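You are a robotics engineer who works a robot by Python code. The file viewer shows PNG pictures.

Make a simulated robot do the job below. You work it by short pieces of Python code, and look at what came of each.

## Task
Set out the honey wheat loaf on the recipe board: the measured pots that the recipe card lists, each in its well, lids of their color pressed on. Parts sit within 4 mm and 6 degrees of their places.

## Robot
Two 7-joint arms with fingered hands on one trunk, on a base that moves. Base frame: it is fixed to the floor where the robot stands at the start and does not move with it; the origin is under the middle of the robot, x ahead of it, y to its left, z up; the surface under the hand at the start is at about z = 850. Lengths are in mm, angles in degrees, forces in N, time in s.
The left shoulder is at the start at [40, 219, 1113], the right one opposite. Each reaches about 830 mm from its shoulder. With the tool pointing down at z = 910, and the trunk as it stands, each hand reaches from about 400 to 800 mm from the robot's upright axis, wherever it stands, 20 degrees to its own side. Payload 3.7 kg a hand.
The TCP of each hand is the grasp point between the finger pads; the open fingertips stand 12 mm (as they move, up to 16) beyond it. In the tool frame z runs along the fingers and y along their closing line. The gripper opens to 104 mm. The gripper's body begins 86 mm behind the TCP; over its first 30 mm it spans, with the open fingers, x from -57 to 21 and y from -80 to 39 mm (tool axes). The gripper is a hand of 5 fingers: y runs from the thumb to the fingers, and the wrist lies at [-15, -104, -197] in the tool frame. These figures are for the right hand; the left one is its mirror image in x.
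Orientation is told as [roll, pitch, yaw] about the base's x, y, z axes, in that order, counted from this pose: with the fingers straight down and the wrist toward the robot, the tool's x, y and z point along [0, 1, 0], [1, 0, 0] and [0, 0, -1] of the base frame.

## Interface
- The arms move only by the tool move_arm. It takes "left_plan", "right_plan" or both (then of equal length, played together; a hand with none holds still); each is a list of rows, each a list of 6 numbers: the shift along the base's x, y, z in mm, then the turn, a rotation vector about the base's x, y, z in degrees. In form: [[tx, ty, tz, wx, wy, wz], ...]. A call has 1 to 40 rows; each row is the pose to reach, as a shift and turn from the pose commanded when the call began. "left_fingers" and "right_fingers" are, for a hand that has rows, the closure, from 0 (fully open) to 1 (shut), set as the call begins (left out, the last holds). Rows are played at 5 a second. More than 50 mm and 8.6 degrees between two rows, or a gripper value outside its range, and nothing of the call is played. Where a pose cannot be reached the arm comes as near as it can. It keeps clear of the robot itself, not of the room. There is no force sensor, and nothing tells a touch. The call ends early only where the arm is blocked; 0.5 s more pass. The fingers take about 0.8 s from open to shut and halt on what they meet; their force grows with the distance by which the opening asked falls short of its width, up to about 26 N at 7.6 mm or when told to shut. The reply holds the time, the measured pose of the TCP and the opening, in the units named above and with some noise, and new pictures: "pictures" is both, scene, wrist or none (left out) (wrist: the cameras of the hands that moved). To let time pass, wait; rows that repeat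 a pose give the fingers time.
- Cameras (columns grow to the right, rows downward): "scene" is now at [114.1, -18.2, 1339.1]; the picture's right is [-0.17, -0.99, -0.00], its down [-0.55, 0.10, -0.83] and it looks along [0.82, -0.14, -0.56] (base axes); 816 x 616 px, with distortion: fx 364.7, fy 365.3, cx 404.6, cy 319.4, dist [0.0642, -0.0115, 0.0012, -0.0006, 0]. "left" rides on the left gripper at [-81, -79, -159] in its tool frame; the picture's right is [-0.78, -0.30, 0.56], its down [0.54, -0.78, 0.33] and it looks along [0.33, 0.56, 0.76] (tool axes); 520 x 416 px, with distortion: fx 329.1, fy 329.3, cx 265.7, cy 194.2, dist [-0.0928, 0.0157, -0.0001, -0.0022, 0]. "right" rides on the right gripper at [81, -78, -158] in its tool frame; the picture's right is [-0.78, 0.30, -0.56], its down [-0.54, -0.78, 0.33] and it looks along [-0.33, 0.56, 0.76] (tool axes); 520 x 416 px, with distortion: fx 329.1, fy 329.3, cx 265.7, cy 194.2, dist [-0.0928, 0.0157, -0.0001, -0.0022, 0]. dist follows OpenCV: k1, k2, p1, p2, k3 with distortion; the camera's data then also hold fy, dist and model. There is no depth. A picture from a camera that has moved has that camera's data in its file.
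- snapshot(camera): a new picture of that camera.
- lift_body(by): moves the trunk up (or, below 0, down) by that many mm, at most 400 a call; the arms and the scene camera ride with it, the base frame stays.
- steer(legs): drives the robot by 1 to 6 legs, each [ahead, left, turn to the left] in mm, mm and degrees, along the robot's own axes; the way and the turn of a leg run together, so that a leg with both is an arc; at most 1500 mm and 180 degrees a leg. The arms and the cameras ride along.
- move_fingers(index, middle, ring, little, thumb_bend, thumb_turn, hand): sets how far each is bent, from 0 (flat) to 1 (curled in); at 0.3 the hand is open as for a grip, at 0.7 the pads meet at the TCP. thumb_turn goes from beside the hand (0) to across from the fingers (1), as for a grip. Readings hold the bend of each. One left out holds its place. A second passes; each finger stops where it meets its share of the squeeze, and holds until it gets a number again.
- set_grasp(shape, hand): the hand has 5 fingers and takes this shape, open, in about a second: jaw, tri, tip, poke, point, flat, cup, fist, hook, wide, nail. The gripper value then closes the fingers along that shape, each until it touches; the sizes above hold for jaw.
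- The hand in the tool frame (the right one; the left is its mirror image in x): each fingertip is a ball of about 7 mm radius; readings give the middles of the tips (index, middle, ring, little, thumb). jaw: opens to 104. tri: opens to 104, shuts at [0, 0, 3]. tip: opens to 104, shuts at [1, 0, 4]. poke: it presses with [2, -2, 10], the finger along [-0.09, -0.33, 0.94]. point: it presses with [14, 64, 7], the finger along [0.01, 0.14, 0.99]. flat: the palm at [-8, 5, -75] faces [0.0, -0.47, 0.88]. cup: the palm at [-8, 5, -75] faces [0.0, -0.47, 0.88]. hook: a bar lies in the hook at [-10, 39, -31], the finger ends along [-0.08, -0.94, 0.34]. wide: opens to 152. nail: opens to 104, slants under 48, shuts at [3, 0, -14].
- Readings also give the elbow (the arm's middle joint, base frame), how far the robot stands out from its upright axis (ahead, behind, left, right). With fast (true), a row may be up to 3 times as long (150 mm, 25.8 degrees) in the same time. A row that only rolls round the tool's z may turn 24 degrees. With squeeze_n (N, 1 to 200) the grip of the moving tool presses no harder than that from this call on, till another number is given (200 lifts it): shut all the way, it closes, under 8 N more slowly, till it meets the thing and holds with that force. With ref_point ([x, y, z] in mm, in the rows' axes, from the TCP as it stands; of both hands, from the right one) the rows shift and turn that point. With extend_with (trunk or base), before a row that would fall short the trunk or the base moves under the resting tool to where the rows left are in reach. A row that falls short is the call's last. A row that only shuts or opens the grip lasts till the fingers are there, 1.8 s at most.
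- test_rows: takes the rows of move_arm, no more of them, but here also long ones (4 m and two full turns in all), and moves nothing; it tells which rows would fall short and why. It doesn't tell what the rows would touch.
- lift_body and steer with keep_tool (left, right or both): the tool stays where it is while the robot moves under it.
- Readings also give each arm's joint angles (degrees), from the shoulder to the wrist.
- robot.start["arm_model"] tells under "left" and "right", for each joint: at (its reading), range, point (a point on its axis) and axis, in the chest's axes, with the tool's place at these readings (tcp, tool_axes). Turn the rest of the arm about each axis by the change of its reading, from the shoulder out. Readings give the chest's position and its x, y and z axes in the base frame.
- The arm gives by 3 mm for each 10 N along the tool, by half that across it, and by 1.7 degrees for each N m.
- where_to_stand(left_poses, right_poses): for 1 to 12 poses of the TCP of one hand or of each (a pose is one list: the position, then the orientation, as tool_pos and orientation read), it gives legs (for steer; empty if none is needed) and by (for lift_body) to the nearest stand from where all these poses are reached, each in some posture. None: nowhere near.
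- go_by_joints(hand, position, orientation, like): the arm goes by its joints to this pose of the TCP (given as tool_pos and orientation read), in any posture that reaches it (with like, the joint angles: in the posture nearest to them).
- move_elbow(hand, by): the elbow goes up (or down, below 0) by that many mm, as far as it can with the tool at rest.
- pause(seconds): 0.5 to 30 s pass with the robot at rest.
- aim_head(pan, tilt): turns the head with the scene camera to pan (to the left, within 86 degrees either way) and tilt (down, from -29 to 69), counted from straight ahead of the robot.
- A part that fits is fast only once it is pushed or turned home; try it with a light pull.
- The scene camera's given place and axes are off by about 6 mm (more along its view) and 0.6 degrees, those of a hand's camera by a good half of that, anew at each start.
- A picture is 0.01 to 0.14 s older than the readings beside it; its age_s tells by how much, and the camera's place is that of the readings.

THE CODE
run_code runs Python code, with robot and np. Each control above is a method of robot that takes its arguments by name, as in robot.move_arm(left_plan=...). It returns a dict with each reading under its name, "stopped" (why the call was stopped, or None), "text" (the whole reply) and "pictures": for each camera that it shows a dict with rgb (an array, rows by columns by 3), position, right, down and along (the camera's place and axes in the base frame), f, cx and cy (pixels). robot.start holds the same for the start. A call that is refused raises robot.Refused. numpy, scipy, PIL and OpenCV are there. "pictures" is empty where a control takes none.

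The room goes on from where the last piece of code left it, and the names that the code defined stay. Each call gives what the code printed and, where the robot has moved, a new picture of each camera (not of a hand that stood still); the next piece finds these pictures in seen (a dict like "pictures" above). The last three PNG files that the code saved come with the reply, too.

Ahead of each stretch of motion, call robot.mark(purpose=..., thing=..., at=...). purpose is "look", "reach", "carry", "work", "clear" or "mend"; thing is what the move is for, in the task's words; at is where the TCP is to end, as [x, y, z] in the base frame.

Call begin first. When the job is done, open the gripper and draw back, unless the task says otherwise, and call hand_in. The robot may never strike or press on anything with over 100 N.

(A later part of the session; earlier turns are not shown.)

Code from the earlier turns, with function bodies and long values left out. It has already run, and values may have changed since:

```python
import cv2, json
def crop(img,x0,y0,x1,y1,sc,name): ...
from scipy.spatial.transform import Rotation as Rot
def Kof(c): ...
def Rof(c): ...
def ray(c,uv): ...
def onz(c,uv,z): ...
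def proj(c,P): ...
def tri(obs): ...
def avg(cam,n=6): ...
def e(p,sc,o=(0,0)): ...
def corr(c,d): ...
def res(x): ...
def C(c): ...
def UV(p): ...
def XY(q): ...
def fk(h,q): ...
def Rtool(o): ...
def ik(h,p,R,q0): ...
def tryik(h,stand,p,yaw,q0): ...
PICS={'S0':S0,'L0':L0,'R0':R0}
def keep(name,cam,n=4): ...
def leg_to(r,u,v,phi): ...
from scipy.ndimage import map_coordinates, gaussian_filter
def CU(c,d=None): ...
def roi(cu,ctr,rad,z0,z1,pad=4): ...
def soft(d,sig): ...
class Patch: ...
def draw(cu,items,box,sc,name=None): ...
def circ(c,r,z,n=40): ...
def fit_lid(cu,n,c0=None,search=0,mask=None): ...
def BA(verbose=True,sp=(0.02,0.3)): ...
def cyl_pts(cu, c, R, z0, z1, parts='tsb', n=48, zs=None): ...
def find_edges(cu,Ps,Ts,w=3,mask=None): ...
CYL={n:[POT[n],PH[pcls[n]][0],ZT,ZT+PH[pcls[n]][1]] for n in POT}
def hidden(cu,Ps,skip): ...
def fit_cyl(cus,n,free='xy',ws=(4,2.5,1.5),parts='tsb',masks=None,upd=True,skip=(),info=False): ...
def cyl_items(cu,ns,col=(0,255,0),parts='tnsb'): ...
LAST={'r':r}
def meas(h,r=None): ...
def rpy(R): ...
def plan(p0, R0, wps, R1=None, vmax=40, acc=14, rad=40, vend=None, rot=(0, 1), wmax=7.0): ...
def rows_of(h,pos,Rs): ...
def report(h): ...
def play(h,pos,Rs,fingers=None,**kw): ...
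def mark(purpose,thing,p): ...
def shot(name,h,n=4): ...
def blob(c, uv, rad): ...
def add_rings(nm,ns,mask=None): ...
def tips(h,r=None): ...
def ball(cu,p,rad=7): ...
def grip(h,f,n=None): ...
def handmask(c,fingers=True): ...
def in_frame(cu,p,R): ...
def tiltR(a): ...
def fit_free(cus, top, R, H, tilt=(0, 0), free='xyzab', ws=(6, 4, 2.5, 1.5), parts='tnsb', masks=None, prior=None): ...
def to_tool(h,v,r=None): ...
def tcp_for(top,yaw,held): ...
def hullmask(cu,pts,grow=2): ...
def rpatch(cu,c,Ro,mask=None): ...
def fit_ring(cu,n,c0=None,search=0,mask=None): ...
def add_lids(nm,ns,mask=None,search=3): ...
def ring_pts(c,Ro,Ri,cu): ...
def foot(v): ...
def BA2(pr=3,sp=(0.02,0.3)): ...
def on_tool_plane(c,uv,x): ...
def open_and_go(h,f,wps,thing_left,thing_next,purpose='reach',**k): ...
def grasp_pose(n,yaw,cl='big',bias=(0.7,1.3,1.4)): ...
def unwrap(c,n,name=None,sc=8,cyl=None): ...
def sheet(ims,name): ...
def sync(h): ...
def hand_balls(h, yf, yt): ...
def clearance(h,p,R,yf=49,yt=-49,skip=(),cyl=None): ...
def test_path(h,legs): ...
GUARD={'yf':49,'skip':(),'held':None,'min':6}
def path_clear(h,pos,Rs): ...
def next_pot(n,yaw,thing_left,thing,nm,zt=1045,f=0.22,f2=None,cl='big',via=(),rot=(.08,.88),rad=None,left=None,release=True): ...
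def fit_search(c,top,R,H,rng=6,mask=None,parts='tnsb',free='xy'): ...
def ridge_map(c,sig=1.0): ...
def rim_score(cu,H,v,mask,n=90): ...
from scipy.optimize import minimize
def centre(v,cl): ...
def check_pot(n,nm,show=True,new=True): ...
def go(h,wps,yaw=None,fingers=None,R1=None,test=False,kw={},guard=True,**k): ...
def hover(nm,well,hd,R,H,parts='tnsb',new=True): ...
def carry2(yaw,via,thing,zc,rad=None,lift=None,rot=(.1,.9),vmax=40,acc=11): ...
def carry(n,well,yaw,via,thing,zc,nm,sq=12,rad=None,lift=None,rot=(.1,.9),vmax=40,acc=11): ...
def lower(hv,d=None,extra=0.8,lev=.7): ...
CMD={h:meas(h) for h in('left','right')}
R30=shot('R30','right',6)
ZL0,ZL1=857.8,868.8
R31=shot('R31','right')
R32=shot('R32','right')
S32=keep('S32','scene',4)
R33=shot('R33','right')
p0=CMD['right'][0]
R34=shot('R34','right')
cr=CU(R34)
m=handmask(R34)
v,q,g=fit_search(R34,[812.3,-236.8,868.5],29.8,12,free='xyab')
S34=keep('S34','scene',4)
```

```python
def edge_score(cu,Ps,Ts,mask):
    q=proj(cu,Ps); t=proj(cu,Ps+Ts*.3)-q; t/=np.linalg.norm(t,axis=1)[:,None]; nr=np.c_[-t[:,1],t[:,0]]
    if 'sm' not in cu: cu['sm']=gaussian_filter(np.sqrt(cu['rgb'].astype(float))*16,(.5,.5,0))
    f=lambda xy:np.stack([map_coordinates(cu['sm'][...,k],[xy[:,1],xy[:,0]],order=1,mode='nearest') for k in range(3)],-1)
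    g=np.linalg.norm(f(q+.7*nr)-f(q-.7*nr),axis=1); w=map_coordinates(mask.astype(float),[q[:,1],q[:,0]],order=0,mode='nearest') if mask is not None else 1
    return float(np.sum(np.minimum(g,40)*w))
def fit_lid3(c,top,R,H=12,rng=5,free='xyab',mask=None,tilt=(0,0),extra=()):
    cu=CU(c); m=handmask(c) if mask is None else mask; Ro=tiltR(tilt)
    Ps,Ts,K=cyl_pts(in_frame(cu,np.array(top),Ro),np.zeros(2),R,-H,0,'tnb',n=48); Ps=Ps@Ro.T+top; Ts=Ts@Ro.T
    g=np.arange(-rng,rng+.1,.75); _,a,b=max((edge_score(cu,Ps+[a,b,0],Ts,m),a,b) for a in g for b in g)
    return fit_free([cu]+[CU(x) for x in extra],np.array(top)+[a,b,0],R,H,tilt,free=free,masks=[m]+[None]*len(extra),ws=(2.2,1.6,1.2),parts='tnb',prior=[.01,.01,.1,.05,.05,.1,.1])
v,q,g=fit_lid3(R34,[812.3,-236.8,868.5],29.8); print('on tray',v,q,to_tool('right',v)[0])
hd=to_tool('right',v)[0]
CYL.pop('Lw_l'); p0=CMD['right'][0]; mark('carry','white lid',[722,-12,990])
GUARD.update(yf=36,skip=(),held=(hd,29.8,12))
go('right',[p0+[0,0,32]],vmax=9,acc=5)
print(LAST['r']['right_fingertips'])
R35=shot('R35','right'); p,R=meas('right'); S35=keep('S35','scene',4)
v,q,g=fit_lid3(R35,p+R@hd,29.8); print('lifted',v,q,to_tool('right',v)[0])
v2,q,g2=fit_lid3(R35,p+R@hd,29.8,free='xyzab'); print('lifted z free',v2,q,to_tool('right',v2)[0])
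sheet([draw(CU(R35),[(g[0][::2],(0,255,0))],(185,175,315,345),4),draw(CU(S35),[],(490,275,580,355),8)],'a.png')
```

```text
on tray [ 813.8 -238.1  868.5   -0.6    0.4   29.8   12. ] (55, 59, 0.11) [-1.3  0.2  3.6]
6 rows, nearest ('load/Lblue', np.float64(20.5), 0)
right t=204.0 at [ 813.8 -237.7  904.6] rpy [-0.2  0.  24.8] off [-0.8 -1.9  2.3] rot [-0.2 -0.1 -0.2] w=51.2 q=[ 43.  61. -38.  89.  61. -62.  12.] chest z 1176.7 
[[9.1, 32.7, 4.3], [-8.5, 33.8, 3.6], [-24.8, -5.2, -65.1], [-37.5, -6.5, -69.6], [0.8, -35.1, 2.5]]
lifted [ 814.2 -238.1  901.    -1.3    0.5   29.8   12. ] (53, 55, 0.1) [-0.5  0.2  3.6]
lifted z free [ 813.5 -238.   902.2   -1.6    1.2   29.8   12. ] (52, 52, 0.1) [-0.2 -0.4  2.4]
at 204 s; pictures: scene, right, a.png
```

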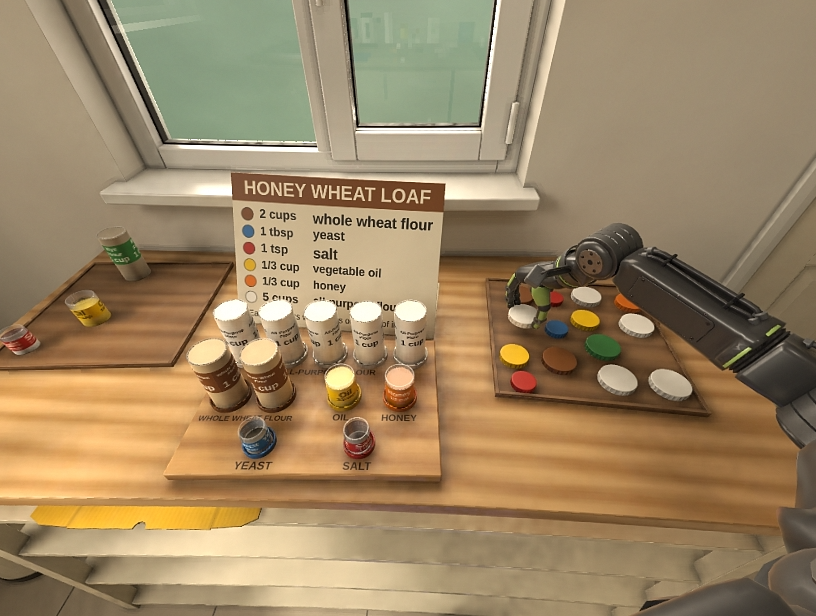

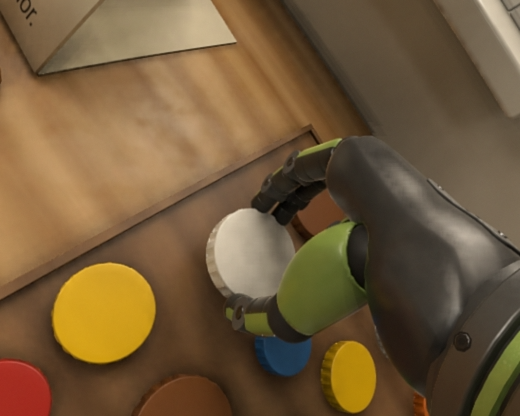

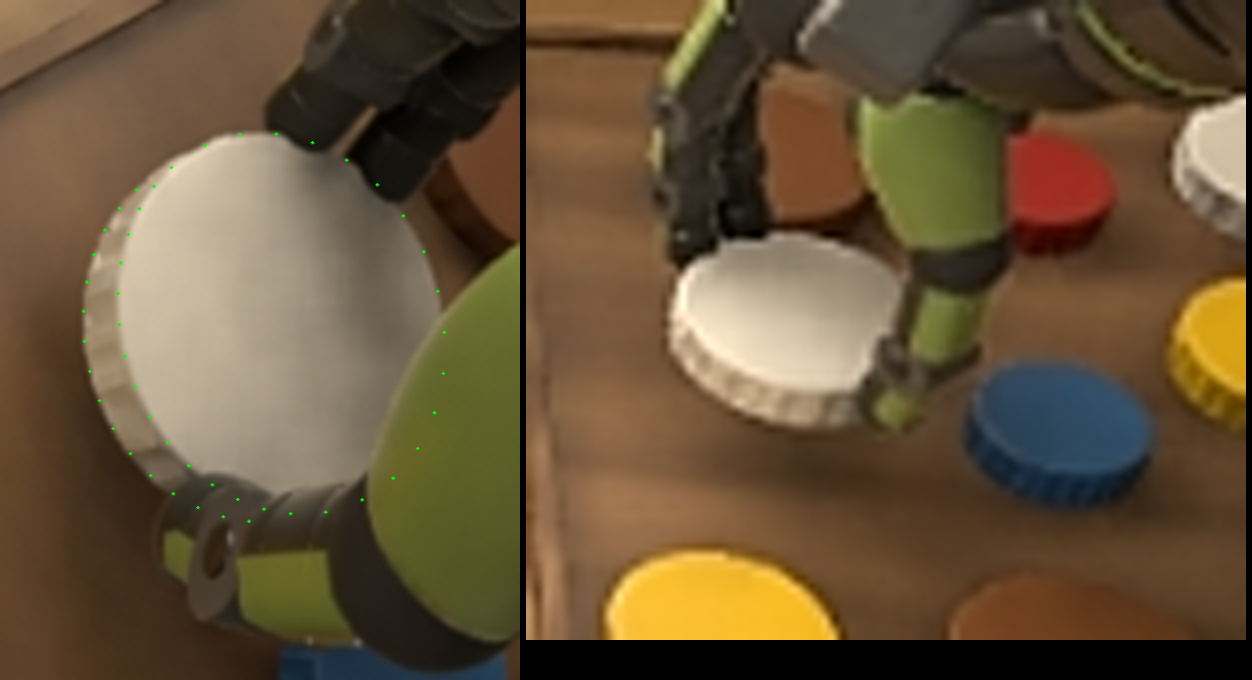

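```python
hd=np.array([-.5,0,3.2]); c,Rp,z0,z1=CYL['w5']; yaw=20
tg=tcp_for([c[0],c[1],z1+10+12],yaw,hd); p0=CMD['right'][0]
GUARD.update(skip=())
go('right',[[p0[0],p0[1]+30,1040],[tg[0],tg[1],1045],tg],yaw=yaw,rad=[90,35],rot=(0,.8),vmax=36,acc=11)
print(LAST['r']['right_fingertips'])
R36=shot('R36','right'); p,R=meas('right'); S36=keep('S36','scene',4); cr=CU(R36); cs=CU(S36)
v,q,g=fit_lid3(R36,p+R@hd,29.8); print('lid',v,q,to_tool('right',v)[0],'foot',foot(v))
m=handmask(R36)&hullmask(cr,g[0],2)
vp,qp,gp=fit_free([cr],[c[0],c[1],z1],27.6,112.4,free='xy',masks=[m],ws=(3,2,1.2),parts='tns'); print('pot',vp,qp)
sheet([draw(cr,[(g[0][::2],(0,255,0)),(gp[0][::2],(255,0,0))],(100,170,320,370),4),draw(cs,[(circ(v[:2],29.8,v[2]),(0,255,0)),(circ(c,27.6,z1),(255,0,0))],(375,255,455,345),8)],'a.png')
```

```text
15 rows, nearest ('load/w5', np.float64(9.6), 14)
right t=208.1 at [ 722.1  -11.1 1011.6] rpy [-0.2  0.4 20.3] off [-0.2  0.4  2. ] rot [-0.3  0.3  0.3] w=51.0 q=[ 65.  35. -50. 106.  44. -97.  49.] chest z 1174.2 
[[9.1, 32.7, 4.3], [-7.9, 33.2, 4.3], [-24.8, -5.2, -65.1], [-37.0, -4.9, -70.4], [0.8, -35.1, 2.5]]
lid [ 722.3  -12.3 1008.4   -1.4    2.1   29.8   12. ] (48, 52, 0.17) [-1.2 -0.2  3.2] foot [721.9 -12.6 996.4]
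pot [722.1 -12.4 984.4   0.    0.   27.6 112.4] (58, 64, 0.17)
at 208 s; pictures: scene, right, a.png
```

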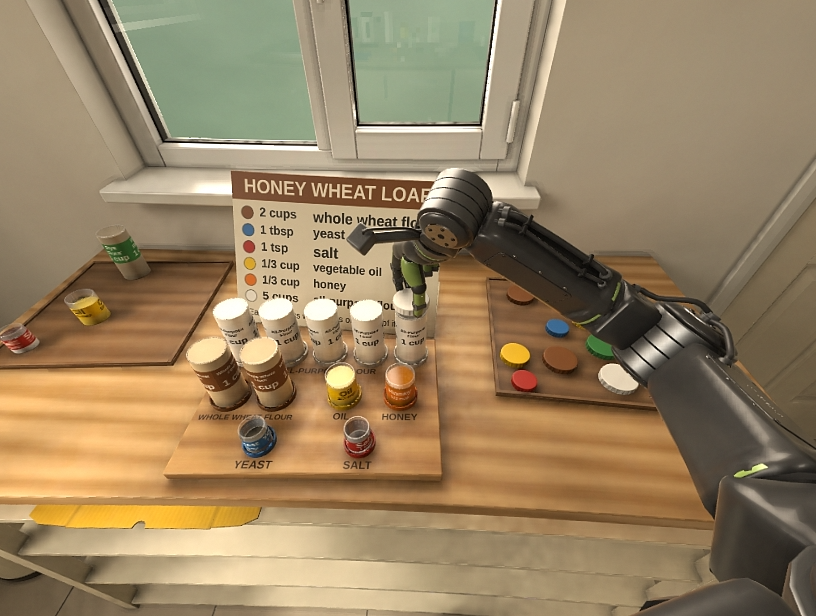

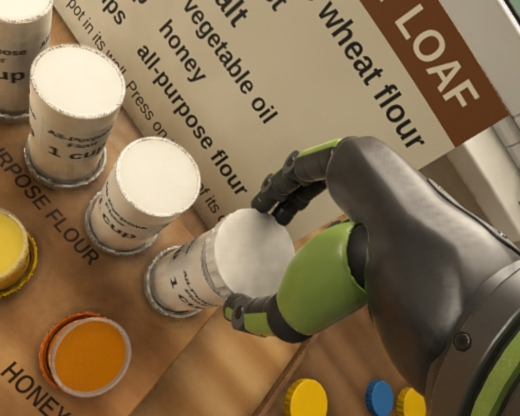

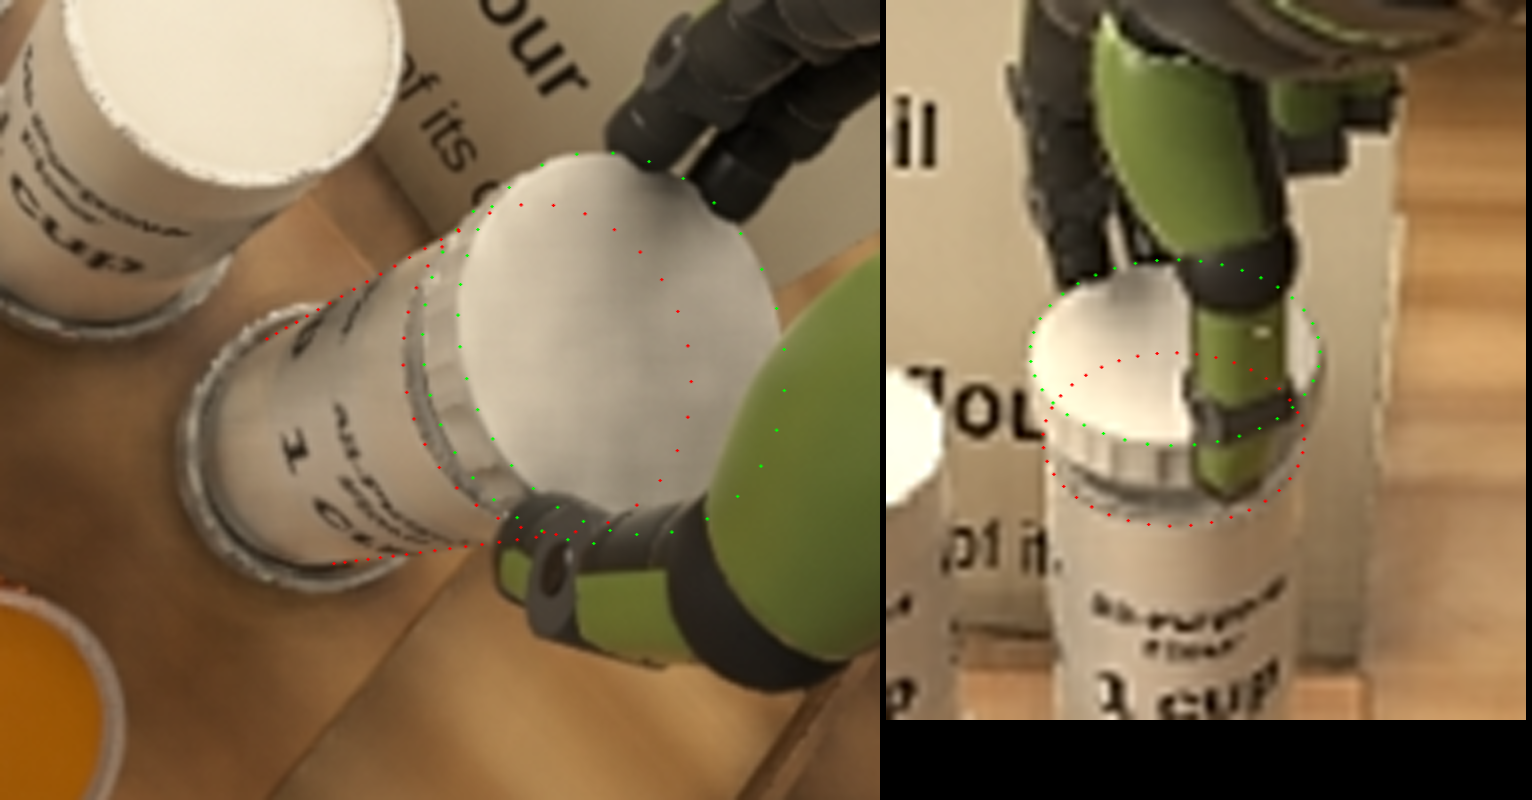

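```python
def scene_mask(c,h='right'):
    cu=CU(c); p,R=meas(h); ft=LAST['r'][h+'_fingertips']; B=hand_balls(h,ft[0][1],ft[4][1]); W=p+B[:,:3]@R.T; m=np.ones(c['rgb'].shape[:2],np.uint8)
    for w,b in zip(W,B):
        if b[1]<0 or b[2]<-60: q=proj(cu,w)[0]; cv2.circle(m,(int(round(q[0])),int(round(q[1]))),int(b[3]*cu['f']/((w-cu['position'])@Rof(cu)[2])+1.5),0,-1)
    return m>0
sm=scene_mask(S36)
vj,qj,gj=fit_free([cr,cs],v[:3],29.8,12,v[3:5],free='xyzab',masks=[handmask(R36),sm],ws=(1.6,1.2),parts='tnb',prior=[.01,.01,.1,.05,.05,.1,.1]); print('joint',vj,qj,to_tool('right',vj)[0])
vs,qs,_=fit_free([cs],v[:3],29.8,12,v[3:5],free='xyab',masks=[sm],ws=(1.6,1.2),parts='tnb',prior=[.01,.01,.1,.05,.05,.1,.1]); print('scene',vs,qs)
p0,Rc=CMD['right']; pm=meas('right')[0]; f=foot(v); Rl=tiltR(-.7*(v[3:5]+vs[3:5])/2); dp=(f+Rl@(pm-f))-pm+np.r_[vp[:2]-f[:2],0]
GUARD.update(skip=('w5',),held=None); mark('work','white lid',[722,-12,989])
go('right',[p0+dp+[0,0,-15.5]],R1=Rl@Rc,vmax=4,acc=3,rot=(0,.5))
def lid_state(nm,n,hd,Rl_=29.8,sc=4):
    c=shot(nm,'right'); p,R=meas('right'); cr=CU(c); cc,Rp,z0,z1=CYL[n]; s_=keep(nm+'s','scene',4); cs=CU(s_)
    v,q,g=fit_lid3(c,p+R@hd,Rl_,rng=3); print('lid',v,q,'in tool',to_tool('right',v)[0],'tips',[LAST['r']['right_fingertips'][i] for i in(0,1,4)])
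    m=handmask(c)&hullmask(cr,g[0],2); vp,qp,gp=fit_free([cr],[cc[0],cc[1],z1],Rp,z1-z0,free='xy',masks=[m],ws=(2,1.2),parts='tns'); print('pot',vp[:3],qp)
    q0=proj(cs,[cc[0],cc[1],z1-10])[0].astype(int)
    sheet([draw(cr,[(g[0][::3],(0,255,0))],(135,185,305,355),sc),draw(cs,[],(q0[0]-36,q0[1]-42,q0[0]+36,q0[1]+43),2*sc)],'a.png')
    return v,vp
lid_state('R37','w5',hd);
```

```text
joint [ 722.4  -12.3 1008.2   -1.2    1.9   29.8   12. ] (104, 115, 0.14) [-1.2 -0.1  3.4]
scene [ 722.4  -12.2 1008.4   -1.6    1.7   29.8   12. ] (56, 61, 0.09)
right t=209.8 at [720.3 -13.8 996.2] rpy [ 0.3 -1.3 20.3] off [-1.8 -2.2  2.1] rot [-0.3  0.2  0.3] w=51.1 q=[ 63.  37. -51. 108.  43. -93.  50.] chest z 1172.8 
lid [720.3 -11.6 993.   -0.9  -1.2  29.8  12. ] (18, 28, 0.3) in tool [2.  0.7 3.2] tips [[9.1, 32.7, 4.3], [-7.9, 33.2, 4.3], [0.8, -35.1, 2.5]]
pot [722.  -12.1 984.4] (31, 33, 0.22)
at 210 s; pictures: scene, right, a.png
```

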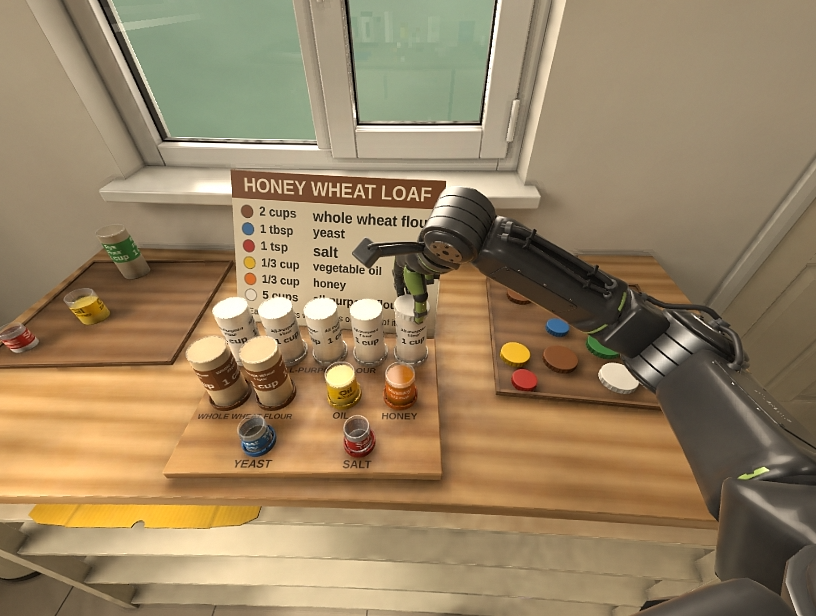

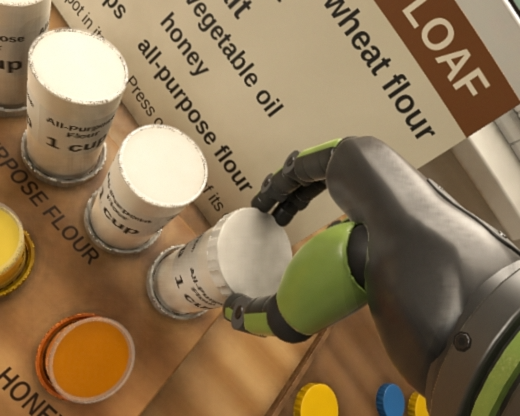

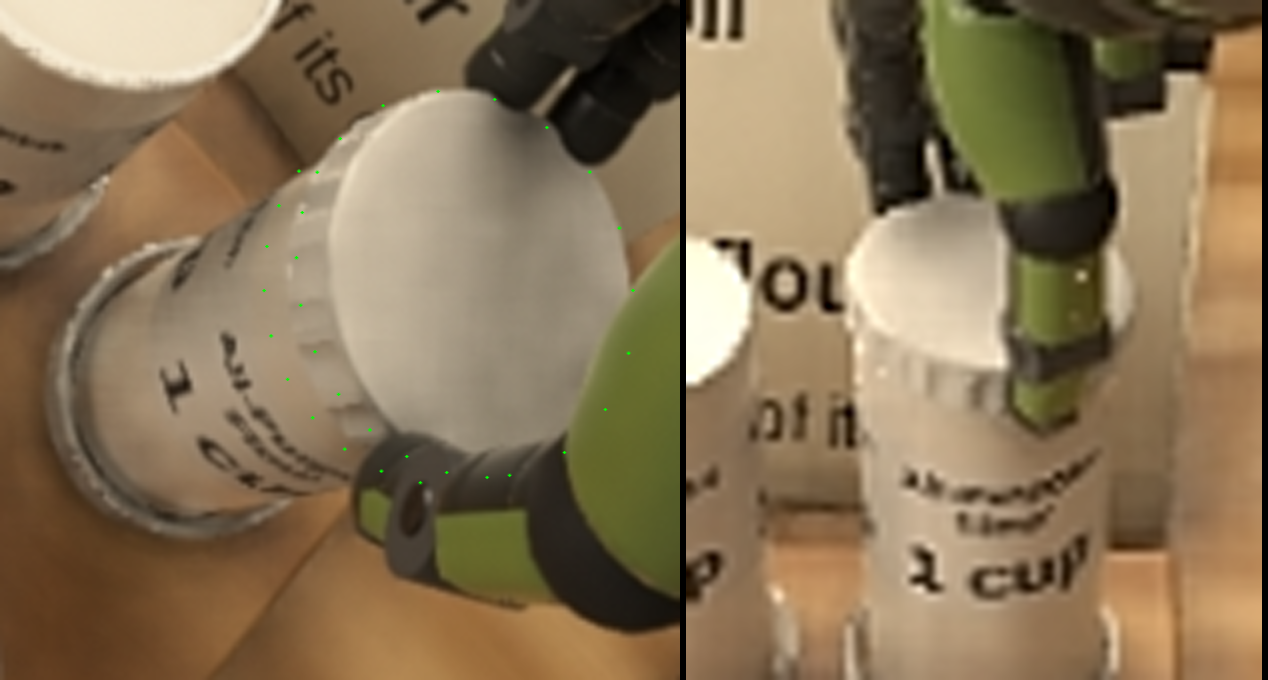

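```python
def fit_lid6(c,cs_,top,R,H=12,parts='tn',tr=8):
    cus=[CU(c),CU(cs_)]; ms=[handmask(c),scene_mask(cs_)]; best=None; top=np.array(top,float)
    def geo(cu,u):
        Ro=tiltR(u[3:5]); Ps,Ts,K=cyl_pts(in_frame(cu,u[:3],Ro),np.zeros(2),R,-H,0,parts,n=64); return Ps@Ro.T+u[:3],Ts@Ro.T
    def sc(u): return -(edge_score(cus[0],*geo(cus[0],u),ms[0])+.6*edge_score(cus[1],*geo(cus[1],u),ms[1]))
    rs=np.random.RandomState(0); U=np.c_[top+rs.uniform(-2.5,2.5,(500,3)),rs.uniform(-tr,tr,(500,2))]; S=np.array([sc(u) for u in U]); out=[]
    for u in U[np.argsort(S)[:5]]:
        o=minimize(sc,u,method='Nelder-Mead',options=dict(initial_simplex=u+np.vstack([np.zeros(5),np.diag([.7,.7,.7,2,2])]),xatol=.05,fatol=.5)); out.append((o.fun,o.x))
    u=min(out,key=lambda x:x[0])[1]
    v,q,g=fit_free(cus,u[:3],R,H,u[3:5],free='xyzab',masks=ms,ws=(1.3,1.1),parts=parts,prior=[.05,.05,.05,.02,.02,.1,.1])
    return v,q,g
p,R=meas('right'); v,q,g=fit_lid6(PICS['R37'],PICS['R37s'],p+R@hd,29.8); print(v,q,to_tool('right',v)[0],foot(v))
cr=CU(PICS['R37']); cs=CU(PICS['R37s']); q0=proj(cs,[722,-12,980])[0].astype(int)
sheet([draw(cr,[(g[0][::2],(0,255,0))],(165,195,305,335),5),draw(cs,[(g[1][::2],(0,255,0))],(q0[0]-30,q0[1]-35,q0[0]+30,q0[1]+35),10)],'a.png')
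```

```text
[723.  -13.7 992.5   5.3   3.   29.8  12. ] (63, 66, 0.14) [-0.9  2.5  3.8] [722.4 -12.6 980.6]
at 210 s; pictures: a.png
```

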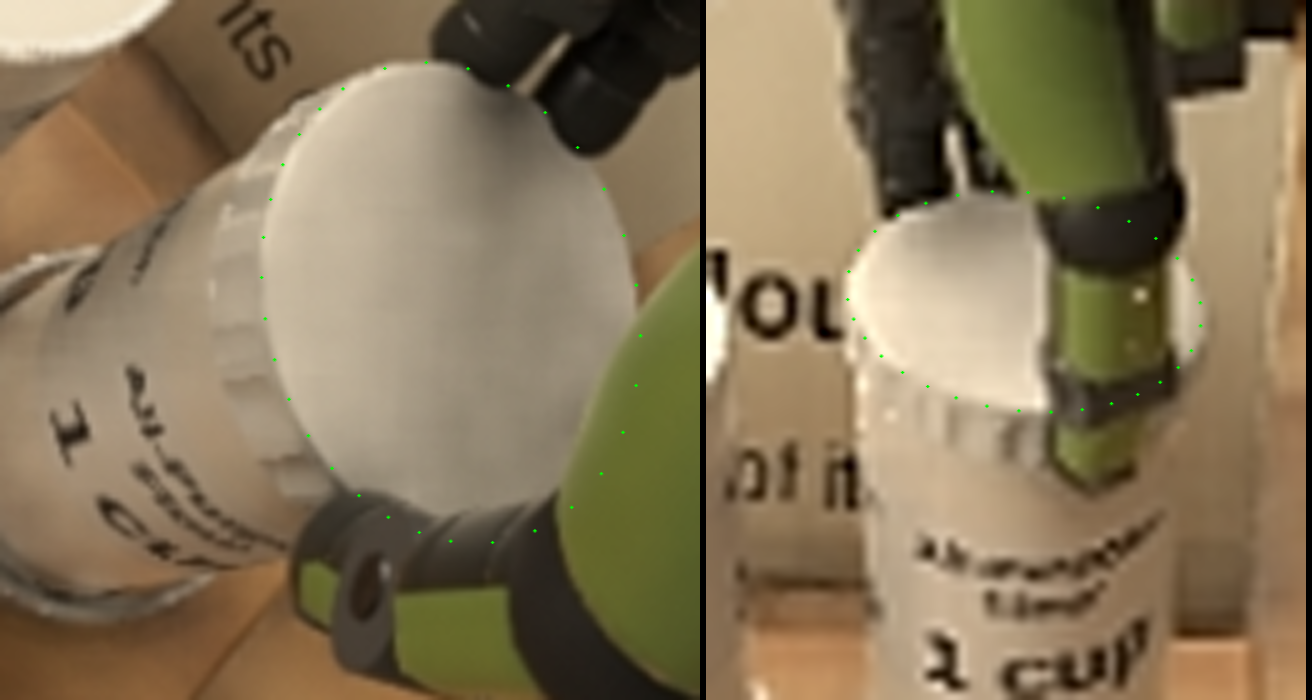

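```python
def lid_state(nm,n,hd,Rl_=29.8,sc=4,save=True):
    c=shot(nm,'right'); p,R=meas('right'); cr=CU(c); cc,Rp,z0,z1=CYL[n]; s_=keep(nm+'s','scene',4); cs=CU(s_)
    v,q,g=fit_lid6(c,s_,p+R@hd,Rl_); print('lid',v[:5],q,'over rim',round(v[2]-z1,1),'in tool',to_tool('right',v)[0],'foot',foot(v),'tips',[LAST['r']['right_fingertips'][i] for i in(0,1,4)])
    pp=np.vstack([circ(v[:2],Rl_,v[2]),circ(v[:2],Rl_,v[2]-13)]); m=handmask(c)&hullmask(cr,pp,2)
    vp,qp,gp=fit_free([cr],[cc[0],cc[1],z1],Rp,z1-z0,free='xy',masks=[m],ws=(2,1.2),parts='s'); print('pot',vp[:3],qp)
    q0=proj(cs,[cc[0],cc[1],z1-10])[0].astype(int)
    if save: sheet([draw(cr,[(g[0][::3],(0,255,0))],(155,195,305,335),sc),draw(cs,[(g[1][::3],(0,255,0))],(q0[0]-32,q0[1]-37,q0[0]+32,q0[1]+33),2*sc)],'a.png')
    return v,vp
p0,Rc=CMD['right']
play('right',[p0+[-.2,1.2,0],p0+[-.4,2.4,-.5],p0+[-.4,2.5,-1.7],p0+[-.4,2.5,-3]],[Rc]*4)
lid_state('R38','w5',hd);
```

```text
right t=210.8 at [720.7 -12.9 995. ] rpy [ 0.5 -1.7 20.3] off [-1.  -3.8  3.9] rot [ 0.  -0.1  0.3] w=51.1 q=[ 63.  37. -51. 109.  42. -93.  51.] chest z 1172.8 
lid [723.1 -11.8 989.1  -0.8   0.1] (60, 69, 0.15) over rim 4.7 in tool [0.2 2.4 6. ] foot [723.1 -12.  977.1] tips [[9.1, 32.7, 4.3], [-7.9, 33.2, 4.3], [0.8, -35.1, 2.5]]
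pot [722.7 -11.9 984.4] (27, 33, 0.22)
at 211 s; pictures: scene, right, a.png
```

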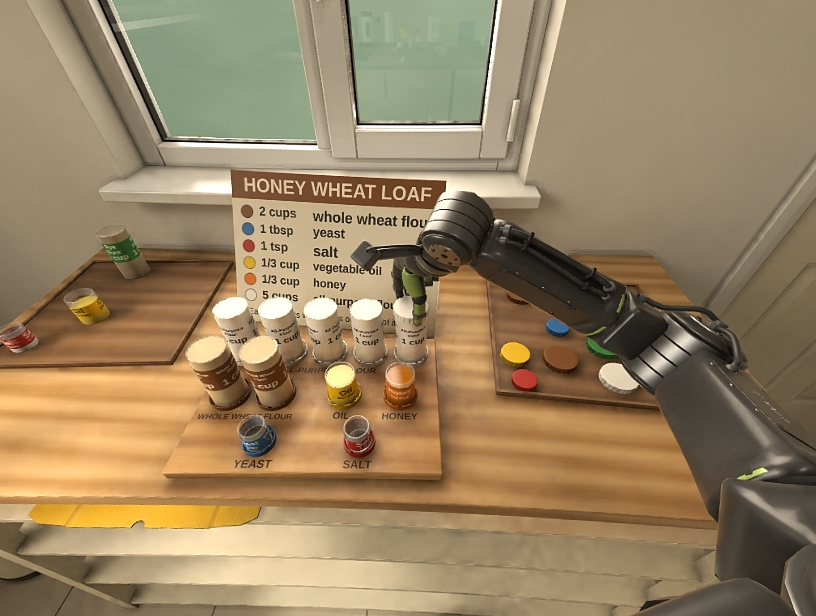

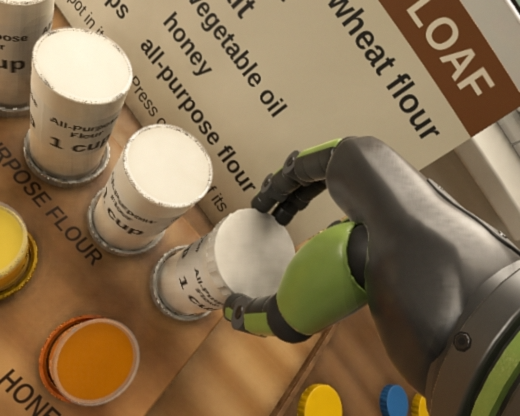

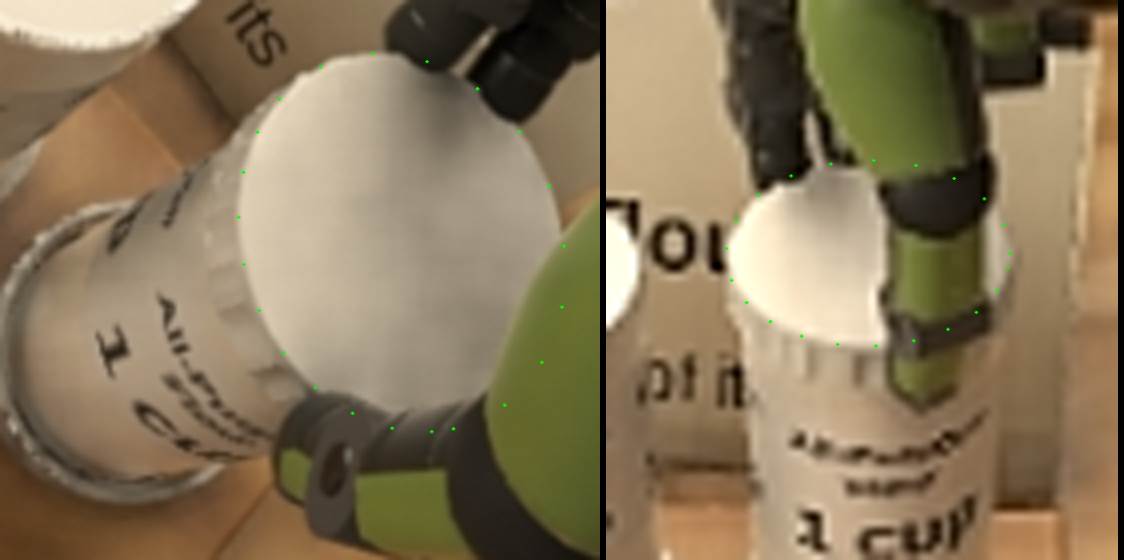

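```python
def shot(name,h,n=4):
    rs=[robot.snapshot(camera=h) for i in range(n)]
    # wait out any creep, then average
    for k in range(6):
        if np.linalg.norm(np.array(rs[0]['pictures'][h]['position'])-rs[-1]['pictures'][h]['position'])<1e-6: break
        rs=[robot.snapshot(camera=h) for i in range(n)]
    c=dict(rs[-1]['pictures'][h]); c['rgb']=np.clip(np.mean([r['pictures'][h]['rgb'].astype(float) for r in rs],0)+.5,0,255).astype(np.uint8)
    c['cam']=h; PICS[name]=c
    if h+'_tool_pos' in rs[-1]: LAST['r']=rs[-1]
    c['read']={k:v for k,v in LAST['r'].items() if k not in('pictures','text')}; return c
r=robot.snapshot(camera='right'); print([k for k in r][:8], r.get('time_s'), r['pictures']['right']['position'],PICS['R38']['position'])
v,vp=lid_state('R39','w5',hd); report('right')
```

```text
['stopped', 'text', 'taken', 'pictures'] None [ 602.7 -126.6 1150.7] [ 602.7 -126.6 1150.7]
lid [723.1 -11.8 989.1  -0.8   0.1] (60, 69, 0.16) over rim 4.7 in tool [0.2 2.5 6. ] foot [723.1 -12.  977.1] tips [[9.1, 32.7, 4.3], [-7.9, 33.2, 4.3], [0.8, -35.1, 2.5]]
pot [722.8 -11.9 984.4] (29, 34, 0.21)
right t=210.8 at [720.7 -12.9 995. ] rpy [ 0.5 -1.7 20.3] off [-1.  -3.8  3.9] rot [ 0.  -0.1  0.3] w=51.1 q=[ 63.  37. -51. 109.  42. -93.  51.] chest z 1172.8
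at 211 s; pictures: a.png
```

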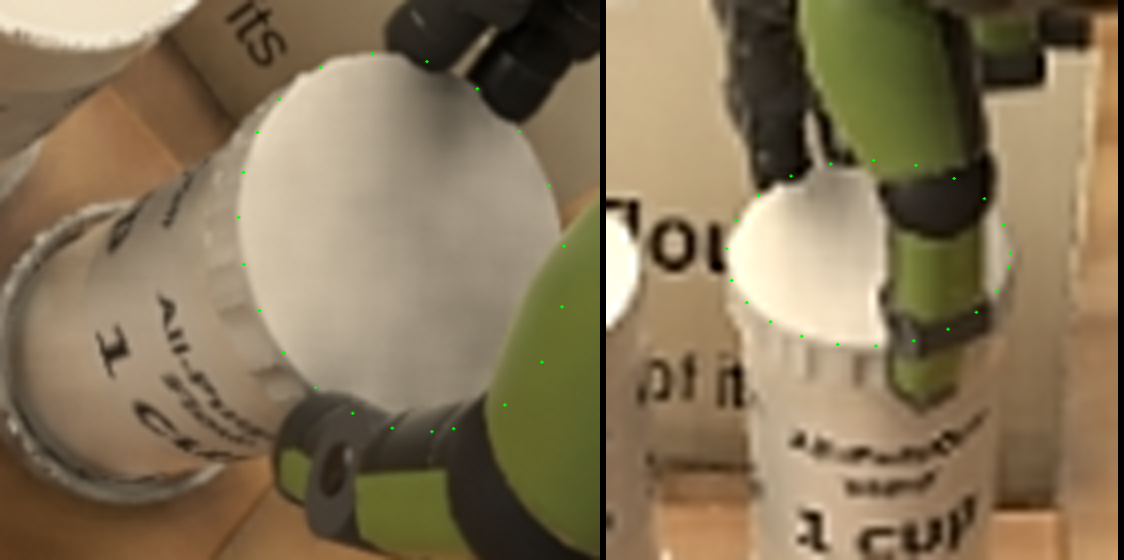

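```python
for h in('right','left'):
  A=[]
  for nm,c in PICS.items():
    if c['cam']==h and 'read' in c:
        pp,RR=meas(h,c['read']); t=in_frame(CU(c,np.zeros(6)),pp,RR); A.append(np.r_[t['position'],Rot.from_matrix(Rof(t)).as_rotvec(degrees=True)])
        if h=='right': print(nm,A[-1],c['age_s'])
  print(h,np.median(A,0),np.std(A,0))
print(r['taken'],r['text'])
```

```text
R30 [  79.6  -79.4 -158.9   38.6  -38.5 -143.7] 0.125
R31 [  82.6  -80.  -158.    38.6  -38.5 -143.6] 0.106
R32 [  82.3  -78.2 -158.6   38.6  -38.5 -143.7] 0.115
R33 [  81.7  -77.9 -156.9   38.6  -38.6 -143.6] 0.115
R34 [  80.6  -79.4 -159.3   38.6  -38.4 -143.6] 0.114
R35 [  81.7  -79.9 -159.6   38.6  -38.5 -143.6] 0.13
R36 [  80.2  -80.2 -158.6   38.5  -38.8 -143.6] 0.128
R37 [  81.2  -77.7 -159.    38.6  -38.6 -143.6] 0.11
R38 [  82.4  -78.2 -157.4   38.6  -38.6 -143.5] 0.126
R39 [  82.4  -78.2 -157.4   38.6  -38.6 -143.5] 0.126
right [  81.7  -78.8 -158.6   38.6  -38.6 -143.6] [1.  0.9 0.8 0.  0.1 0.1]
left [ -81.5  -79.  -158.6   38.6   38.5  143.6] [0.7 0.9 0.8 0.1 0.1 0.1]
 taken
at 211 s; pictures: none, as the robot has not moved
```

```python
mark('work','white lid',[722,-12,989])
for i,dz in enumerate((4,3)):
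    p0,Rc=CMD['right']
    play('right',[p0+[0,0,-dz/2],p0+[0,0,-dz]],[Rc]*2,**({'fingers':1,'squeeze_n':22} if i==0 else {}))
    v,vp=lid_state('R4%d'%i,'w5',hd)
    if np.hypot(*v[3:5])>4: break
```

```text
right t=211.5 at [721.7 -10.7 992.9] rpy [ 0.6 -1.8 20.3] off [-0.  -1.6  5.8] rot [ 0.1 -0.2  0.3] w=48.7 q=[ 63.  37. -51. 108.  42. -93.  51.] chest z 1172.9 
lid [722.3 -12.1 989.2  -0.9   0.2] (60, 69, 0.22) over rim 4.8 in tool [-1.6  0.   3.7] foot [722.3 -12.3 977.2] tips [[8.5, 32.4, 4.0], [-8.3, 33.6, 4.4], [0.8, -35.1, 2.5]]
pot [721.5 -11.9 984.4] (28, 34, 0.21)
right t=212.2 at [720.2 -11.4 991.2] rpy [ 0.6 -1.8 20.3] off [-1.5 -2.3  7.1] rot [ 0.1 -0.2  0.3] w=48.6 q=[ 62.  37. -51. 108.  42. -92.  51.] chest z 1173.2 
lid [721.9 -12.2 989.6  -0.9   1.2] (65, 69, 0.13) over rim 5.2 in tool [-1.3  1.2  1.6] foot [721.6 -12.4 977.6] tips [[8.5, 32.4, 4.0], [-8.3, 33.6, 4.4], [0.8, -35.1, 2.5]]
pot [721.7 -12.5 984.4] (25, 27, 0.2)
at 212 s; pictures: scene, a.png
```

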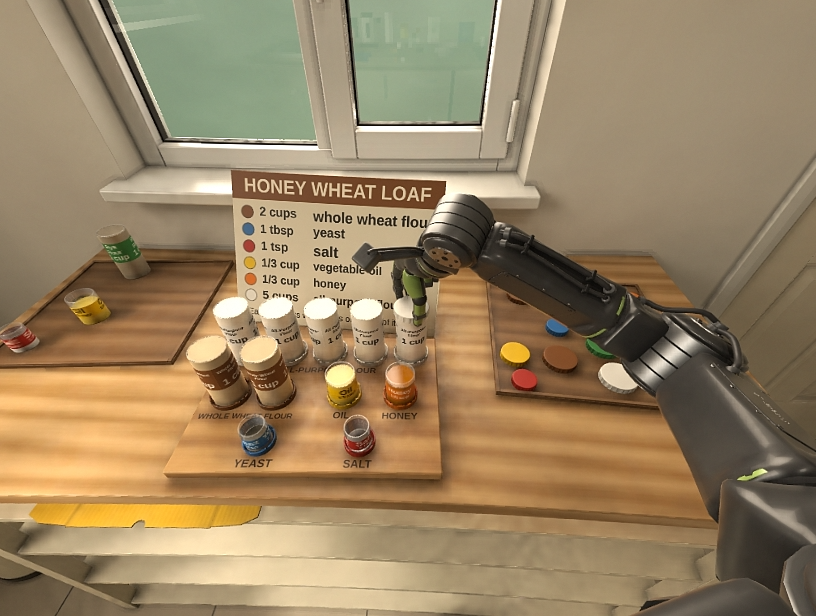

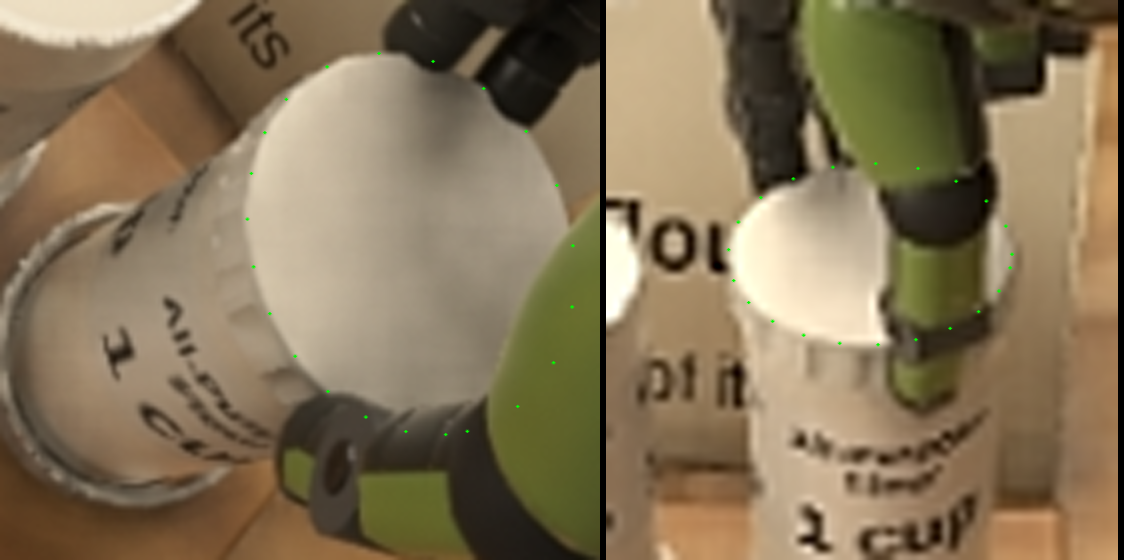

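```python
for i,dz in enumerate((4,4)):
    p0,Rc=CMD['right']
    play('right',[p0+[0,0,-dz/2],p0+[0,0,-dz]],[Rc]*2)
    v,vp=lid_state('R4%d'%(i+2),'w5',np.array([-1,0,1.]))
    if np.hypot(*v[3:5])>4 or v[2]<987.8: break
```

```text
right t=212.9 at [721.2 -11.  990.8] rpy [ 0.7 -2.  20.3] off [-0.5 -1.8 10.7] rot [ 0.3 -0.3  0.3] w=48.6 q=[ 62.  37. -51. 108.  42. -92.  51.] chest z 1173.2 
lid [721.3 -12.8 990.4  -1.    0.9] (62, 70, 0.09) over rim 6.0 in tool [-1.7 -0.6  0.4] foot [721.1 -13.  978.4] tips [[8.5, 32.4, 4.0], [-8.3, 33.6, 4.4], [0.8, -35.1, 2.5]]
pot [723.5 -13.4 984.4] (20, 26, 0.2)
right t=213.5 at [719.8 -11.  988.5] rpy [ 0.7 -2.2 20.4] off [-1.9 -1.9 12.4] rot [ 0.4 -0.5  0.4] w=48.4 q=[ 62.  37. -51. 108.  42. -92.  51.] chest z 1171.3 
lid [725.3 -12.7 987.3  -1.   -0.3] (57, 67, 0.12) over rim 2.9 in tool [-3.5  4.5  1.3] foot [725.3 -13.  975.3] tips [[8.5, 32.4, 4.0], [-8.3, 33.6, 4.4], [0.4, -33.9, 3.5]]
pot [723.4 -12.7 984.4] (27, 30, 0.2)
at 214 s; pictures: scene, a.png
```

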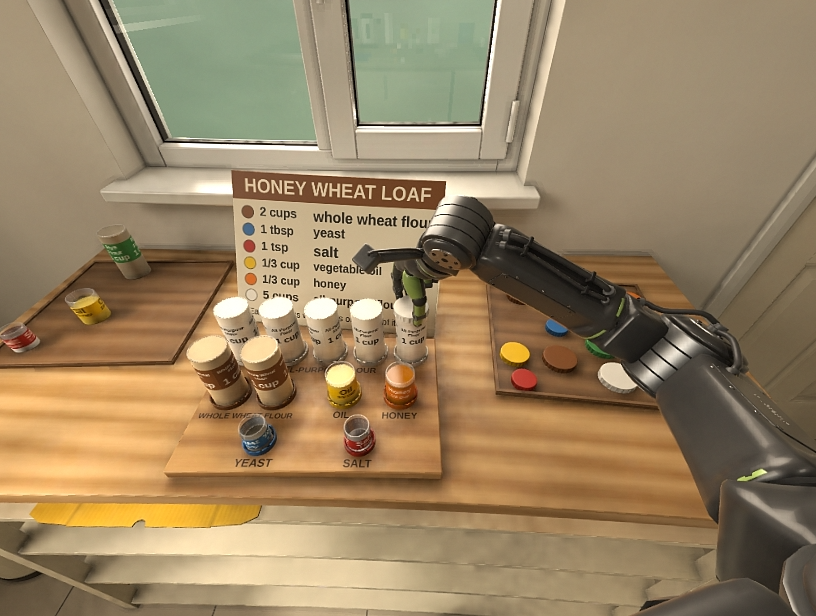

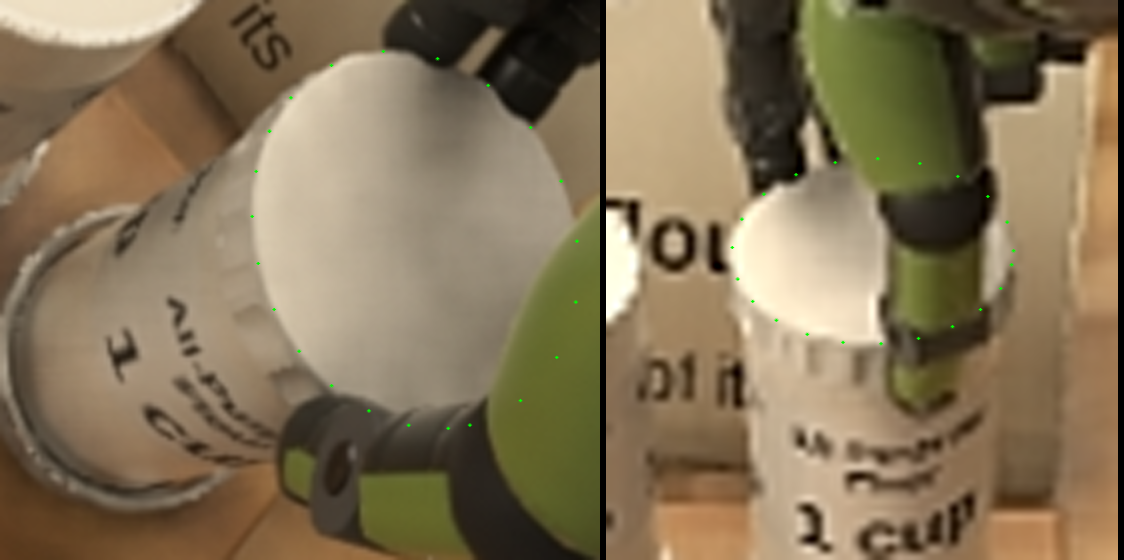

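```python
def unwrap2(c,cc,R,zs,az,sc=5):
    cu=CU(c); A,Z=np.meshgrid(np.radians(az[0])+np.arange(0,np.radians(az[1]-az[0])*R,1/sc)/R,np.arange(zs[1],zs[0],-1/sc))
    q=proj(cu,np.c_[cc[0]+R*np.cos(A.ravel()),cc[1]+R*np.sin(A.ravel()),Z.ravel()]).astype(np.float32).reshape(*A.shape,2)
    return cv2.remap(c['rgb'],q[...,0],q[...,1],cv2.INTER_CUBIC)
cc=np.array([722.3,-12.2])
for kind,az in(('s',(130,190)),('',(115,185))):
    ims=[unwrap2(PICS[n+kind] if n!='R36' or kind=='' else S36,cc,27.6,(905,1000),az) for n in('R36','R37','R38','R40','R41','R42','R43')]
    ref=cv2.cvtColor(ims[2],cv2.COLOR_RGB2GRAY).astype(np.float32)
    for n,im in zip(('R36','R37','R38','R40','R41','R42','R43'),ims):
        g=cv2.cvtColor(im,cv2.COLOR_RGB2GRAY).astype(np.float32); out=[]
        for (a,b) in((175,400),(25,135)):
            rr=cv2.matchTemplate(g[a-24:b+24],ref[a:b,15:-15],cv2.TM_CCOEFF_NORMED); y,x=np.unravel_index(rr.argmax(),rr.shape); out.append((-(y-24)/5,round(float(rr.max()),2)))
        print(kind,n,'label dz',out[0],'lid dz',out[1],'lid-label',round(out[1][0]-out[0][0],1))
    sheet(ims,'a.png' if kind else 'b.png')
```

```text
s R36 label dz (np.float64(0.4), 0.9) lid dz (np.float64(4.8), 0.18) lid-label 4.4
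s R37 label dz (np.float64(0.2), 0.96) lid dz (np.float64(4.8), 0.92) lid-label 4.6
s R38 label dz (np.float64(0.0), 1.0) lid dz (np.float64(0.0), 1.0) lid-label 0.0
s R40 label dz (np.float64(0.0), 0.99) lid dz (np.float64(-0.2), 0.99) lid-label -0.2
s R41 label dz (np.float64(-0.2), 0.94) lid dz (np.float64(0.0), 0.98) lid-label 0.2
s R42 label dz (np.float64(0.0), 0.9) lid dz (np.float64(0.0), 0.99) lid-label 0.0
s R43 label dz (np.float64(0.4), 0.86) lid dz (np.float64(0.2), 0.99) lid-label -0.2
 R36 label dz (np.float64(-1.2), 0.96) lid dz (np.float64(4.8), 0.46) lid-label 6.0
 R37 label dz (np.float64(-1.0), 0.97) lid dz (np.float64(4.8), 0.82) lid-label 5.8
 R38 label dz (np.float64(0.0), 1.0) lid dz (np.float64(0.0), 1.0) lid-label 0.0
 R40 label dz (np.float64(-1.8), 0.99) lid dz (np.float64(-1.0), 0.98) lid-label 0.8
 R41 label dz (np.float64(-1.8), 0.97) lid dz (np.float64(-0.8), 0.98) lid-label 1.0
 R42 label dz (np.float64(-1.8), 0.95) lid dz (np.float64(-0.6), 0.96) lid-label 1.2
 R43 label dz (np.float64(2.2), 0.98) lid dz (np.float64(2.4), 0.99) lid-label 0.2
at 214 s; pictures: a.png, b.png
```

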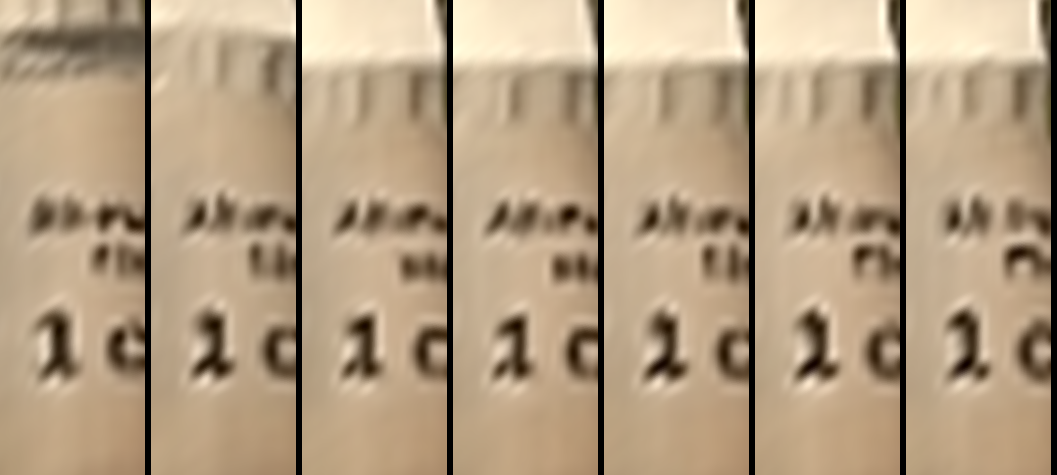

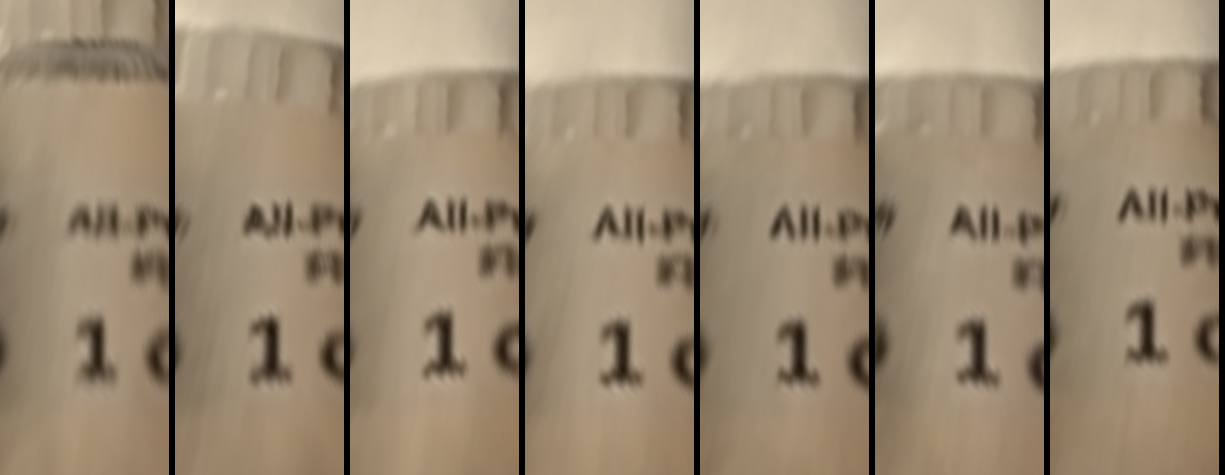

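```python
p0,Rc=CMD['right']
play('right',[np.array([p0[0],p0[1]-1,z]) for z in(981,987,991,993.5,995)],[Rc]*5)
shot('R44','right'); keep('R44s','scene',4); print(LAST['r']['right_fingertips'])
sheet([unwrap2(PICS[n],cc,27.6,(865,1002),(130,190),4) for n in('R38s','R43s','R44s')]+[unwrap2(PICS[n],cc,27.6,(865,1002),(115,185),4) for n in('R38','R43','R44')],'a.png')
```

```text
right t=214.8 at [720.6 -10.6 995. ] rpy [ 0.5 -1.7 20.3] off [-1.1 -0.5  0. ] rot [ 0.  -0.1  0.3] w=47.8 q=[ 63.  37. -51. 109.  42. -93.  51.] chest z 1172.1 
[[8.5, 32.4, 4.0], [-8.3, 33.6, 4.4], [-24.8, -5.2, -65.1], [-37.0, -4.9, -70.4], [-0.2, -35.3, 3.0]]
at 215 s; pictures: scene, right, a.png
```

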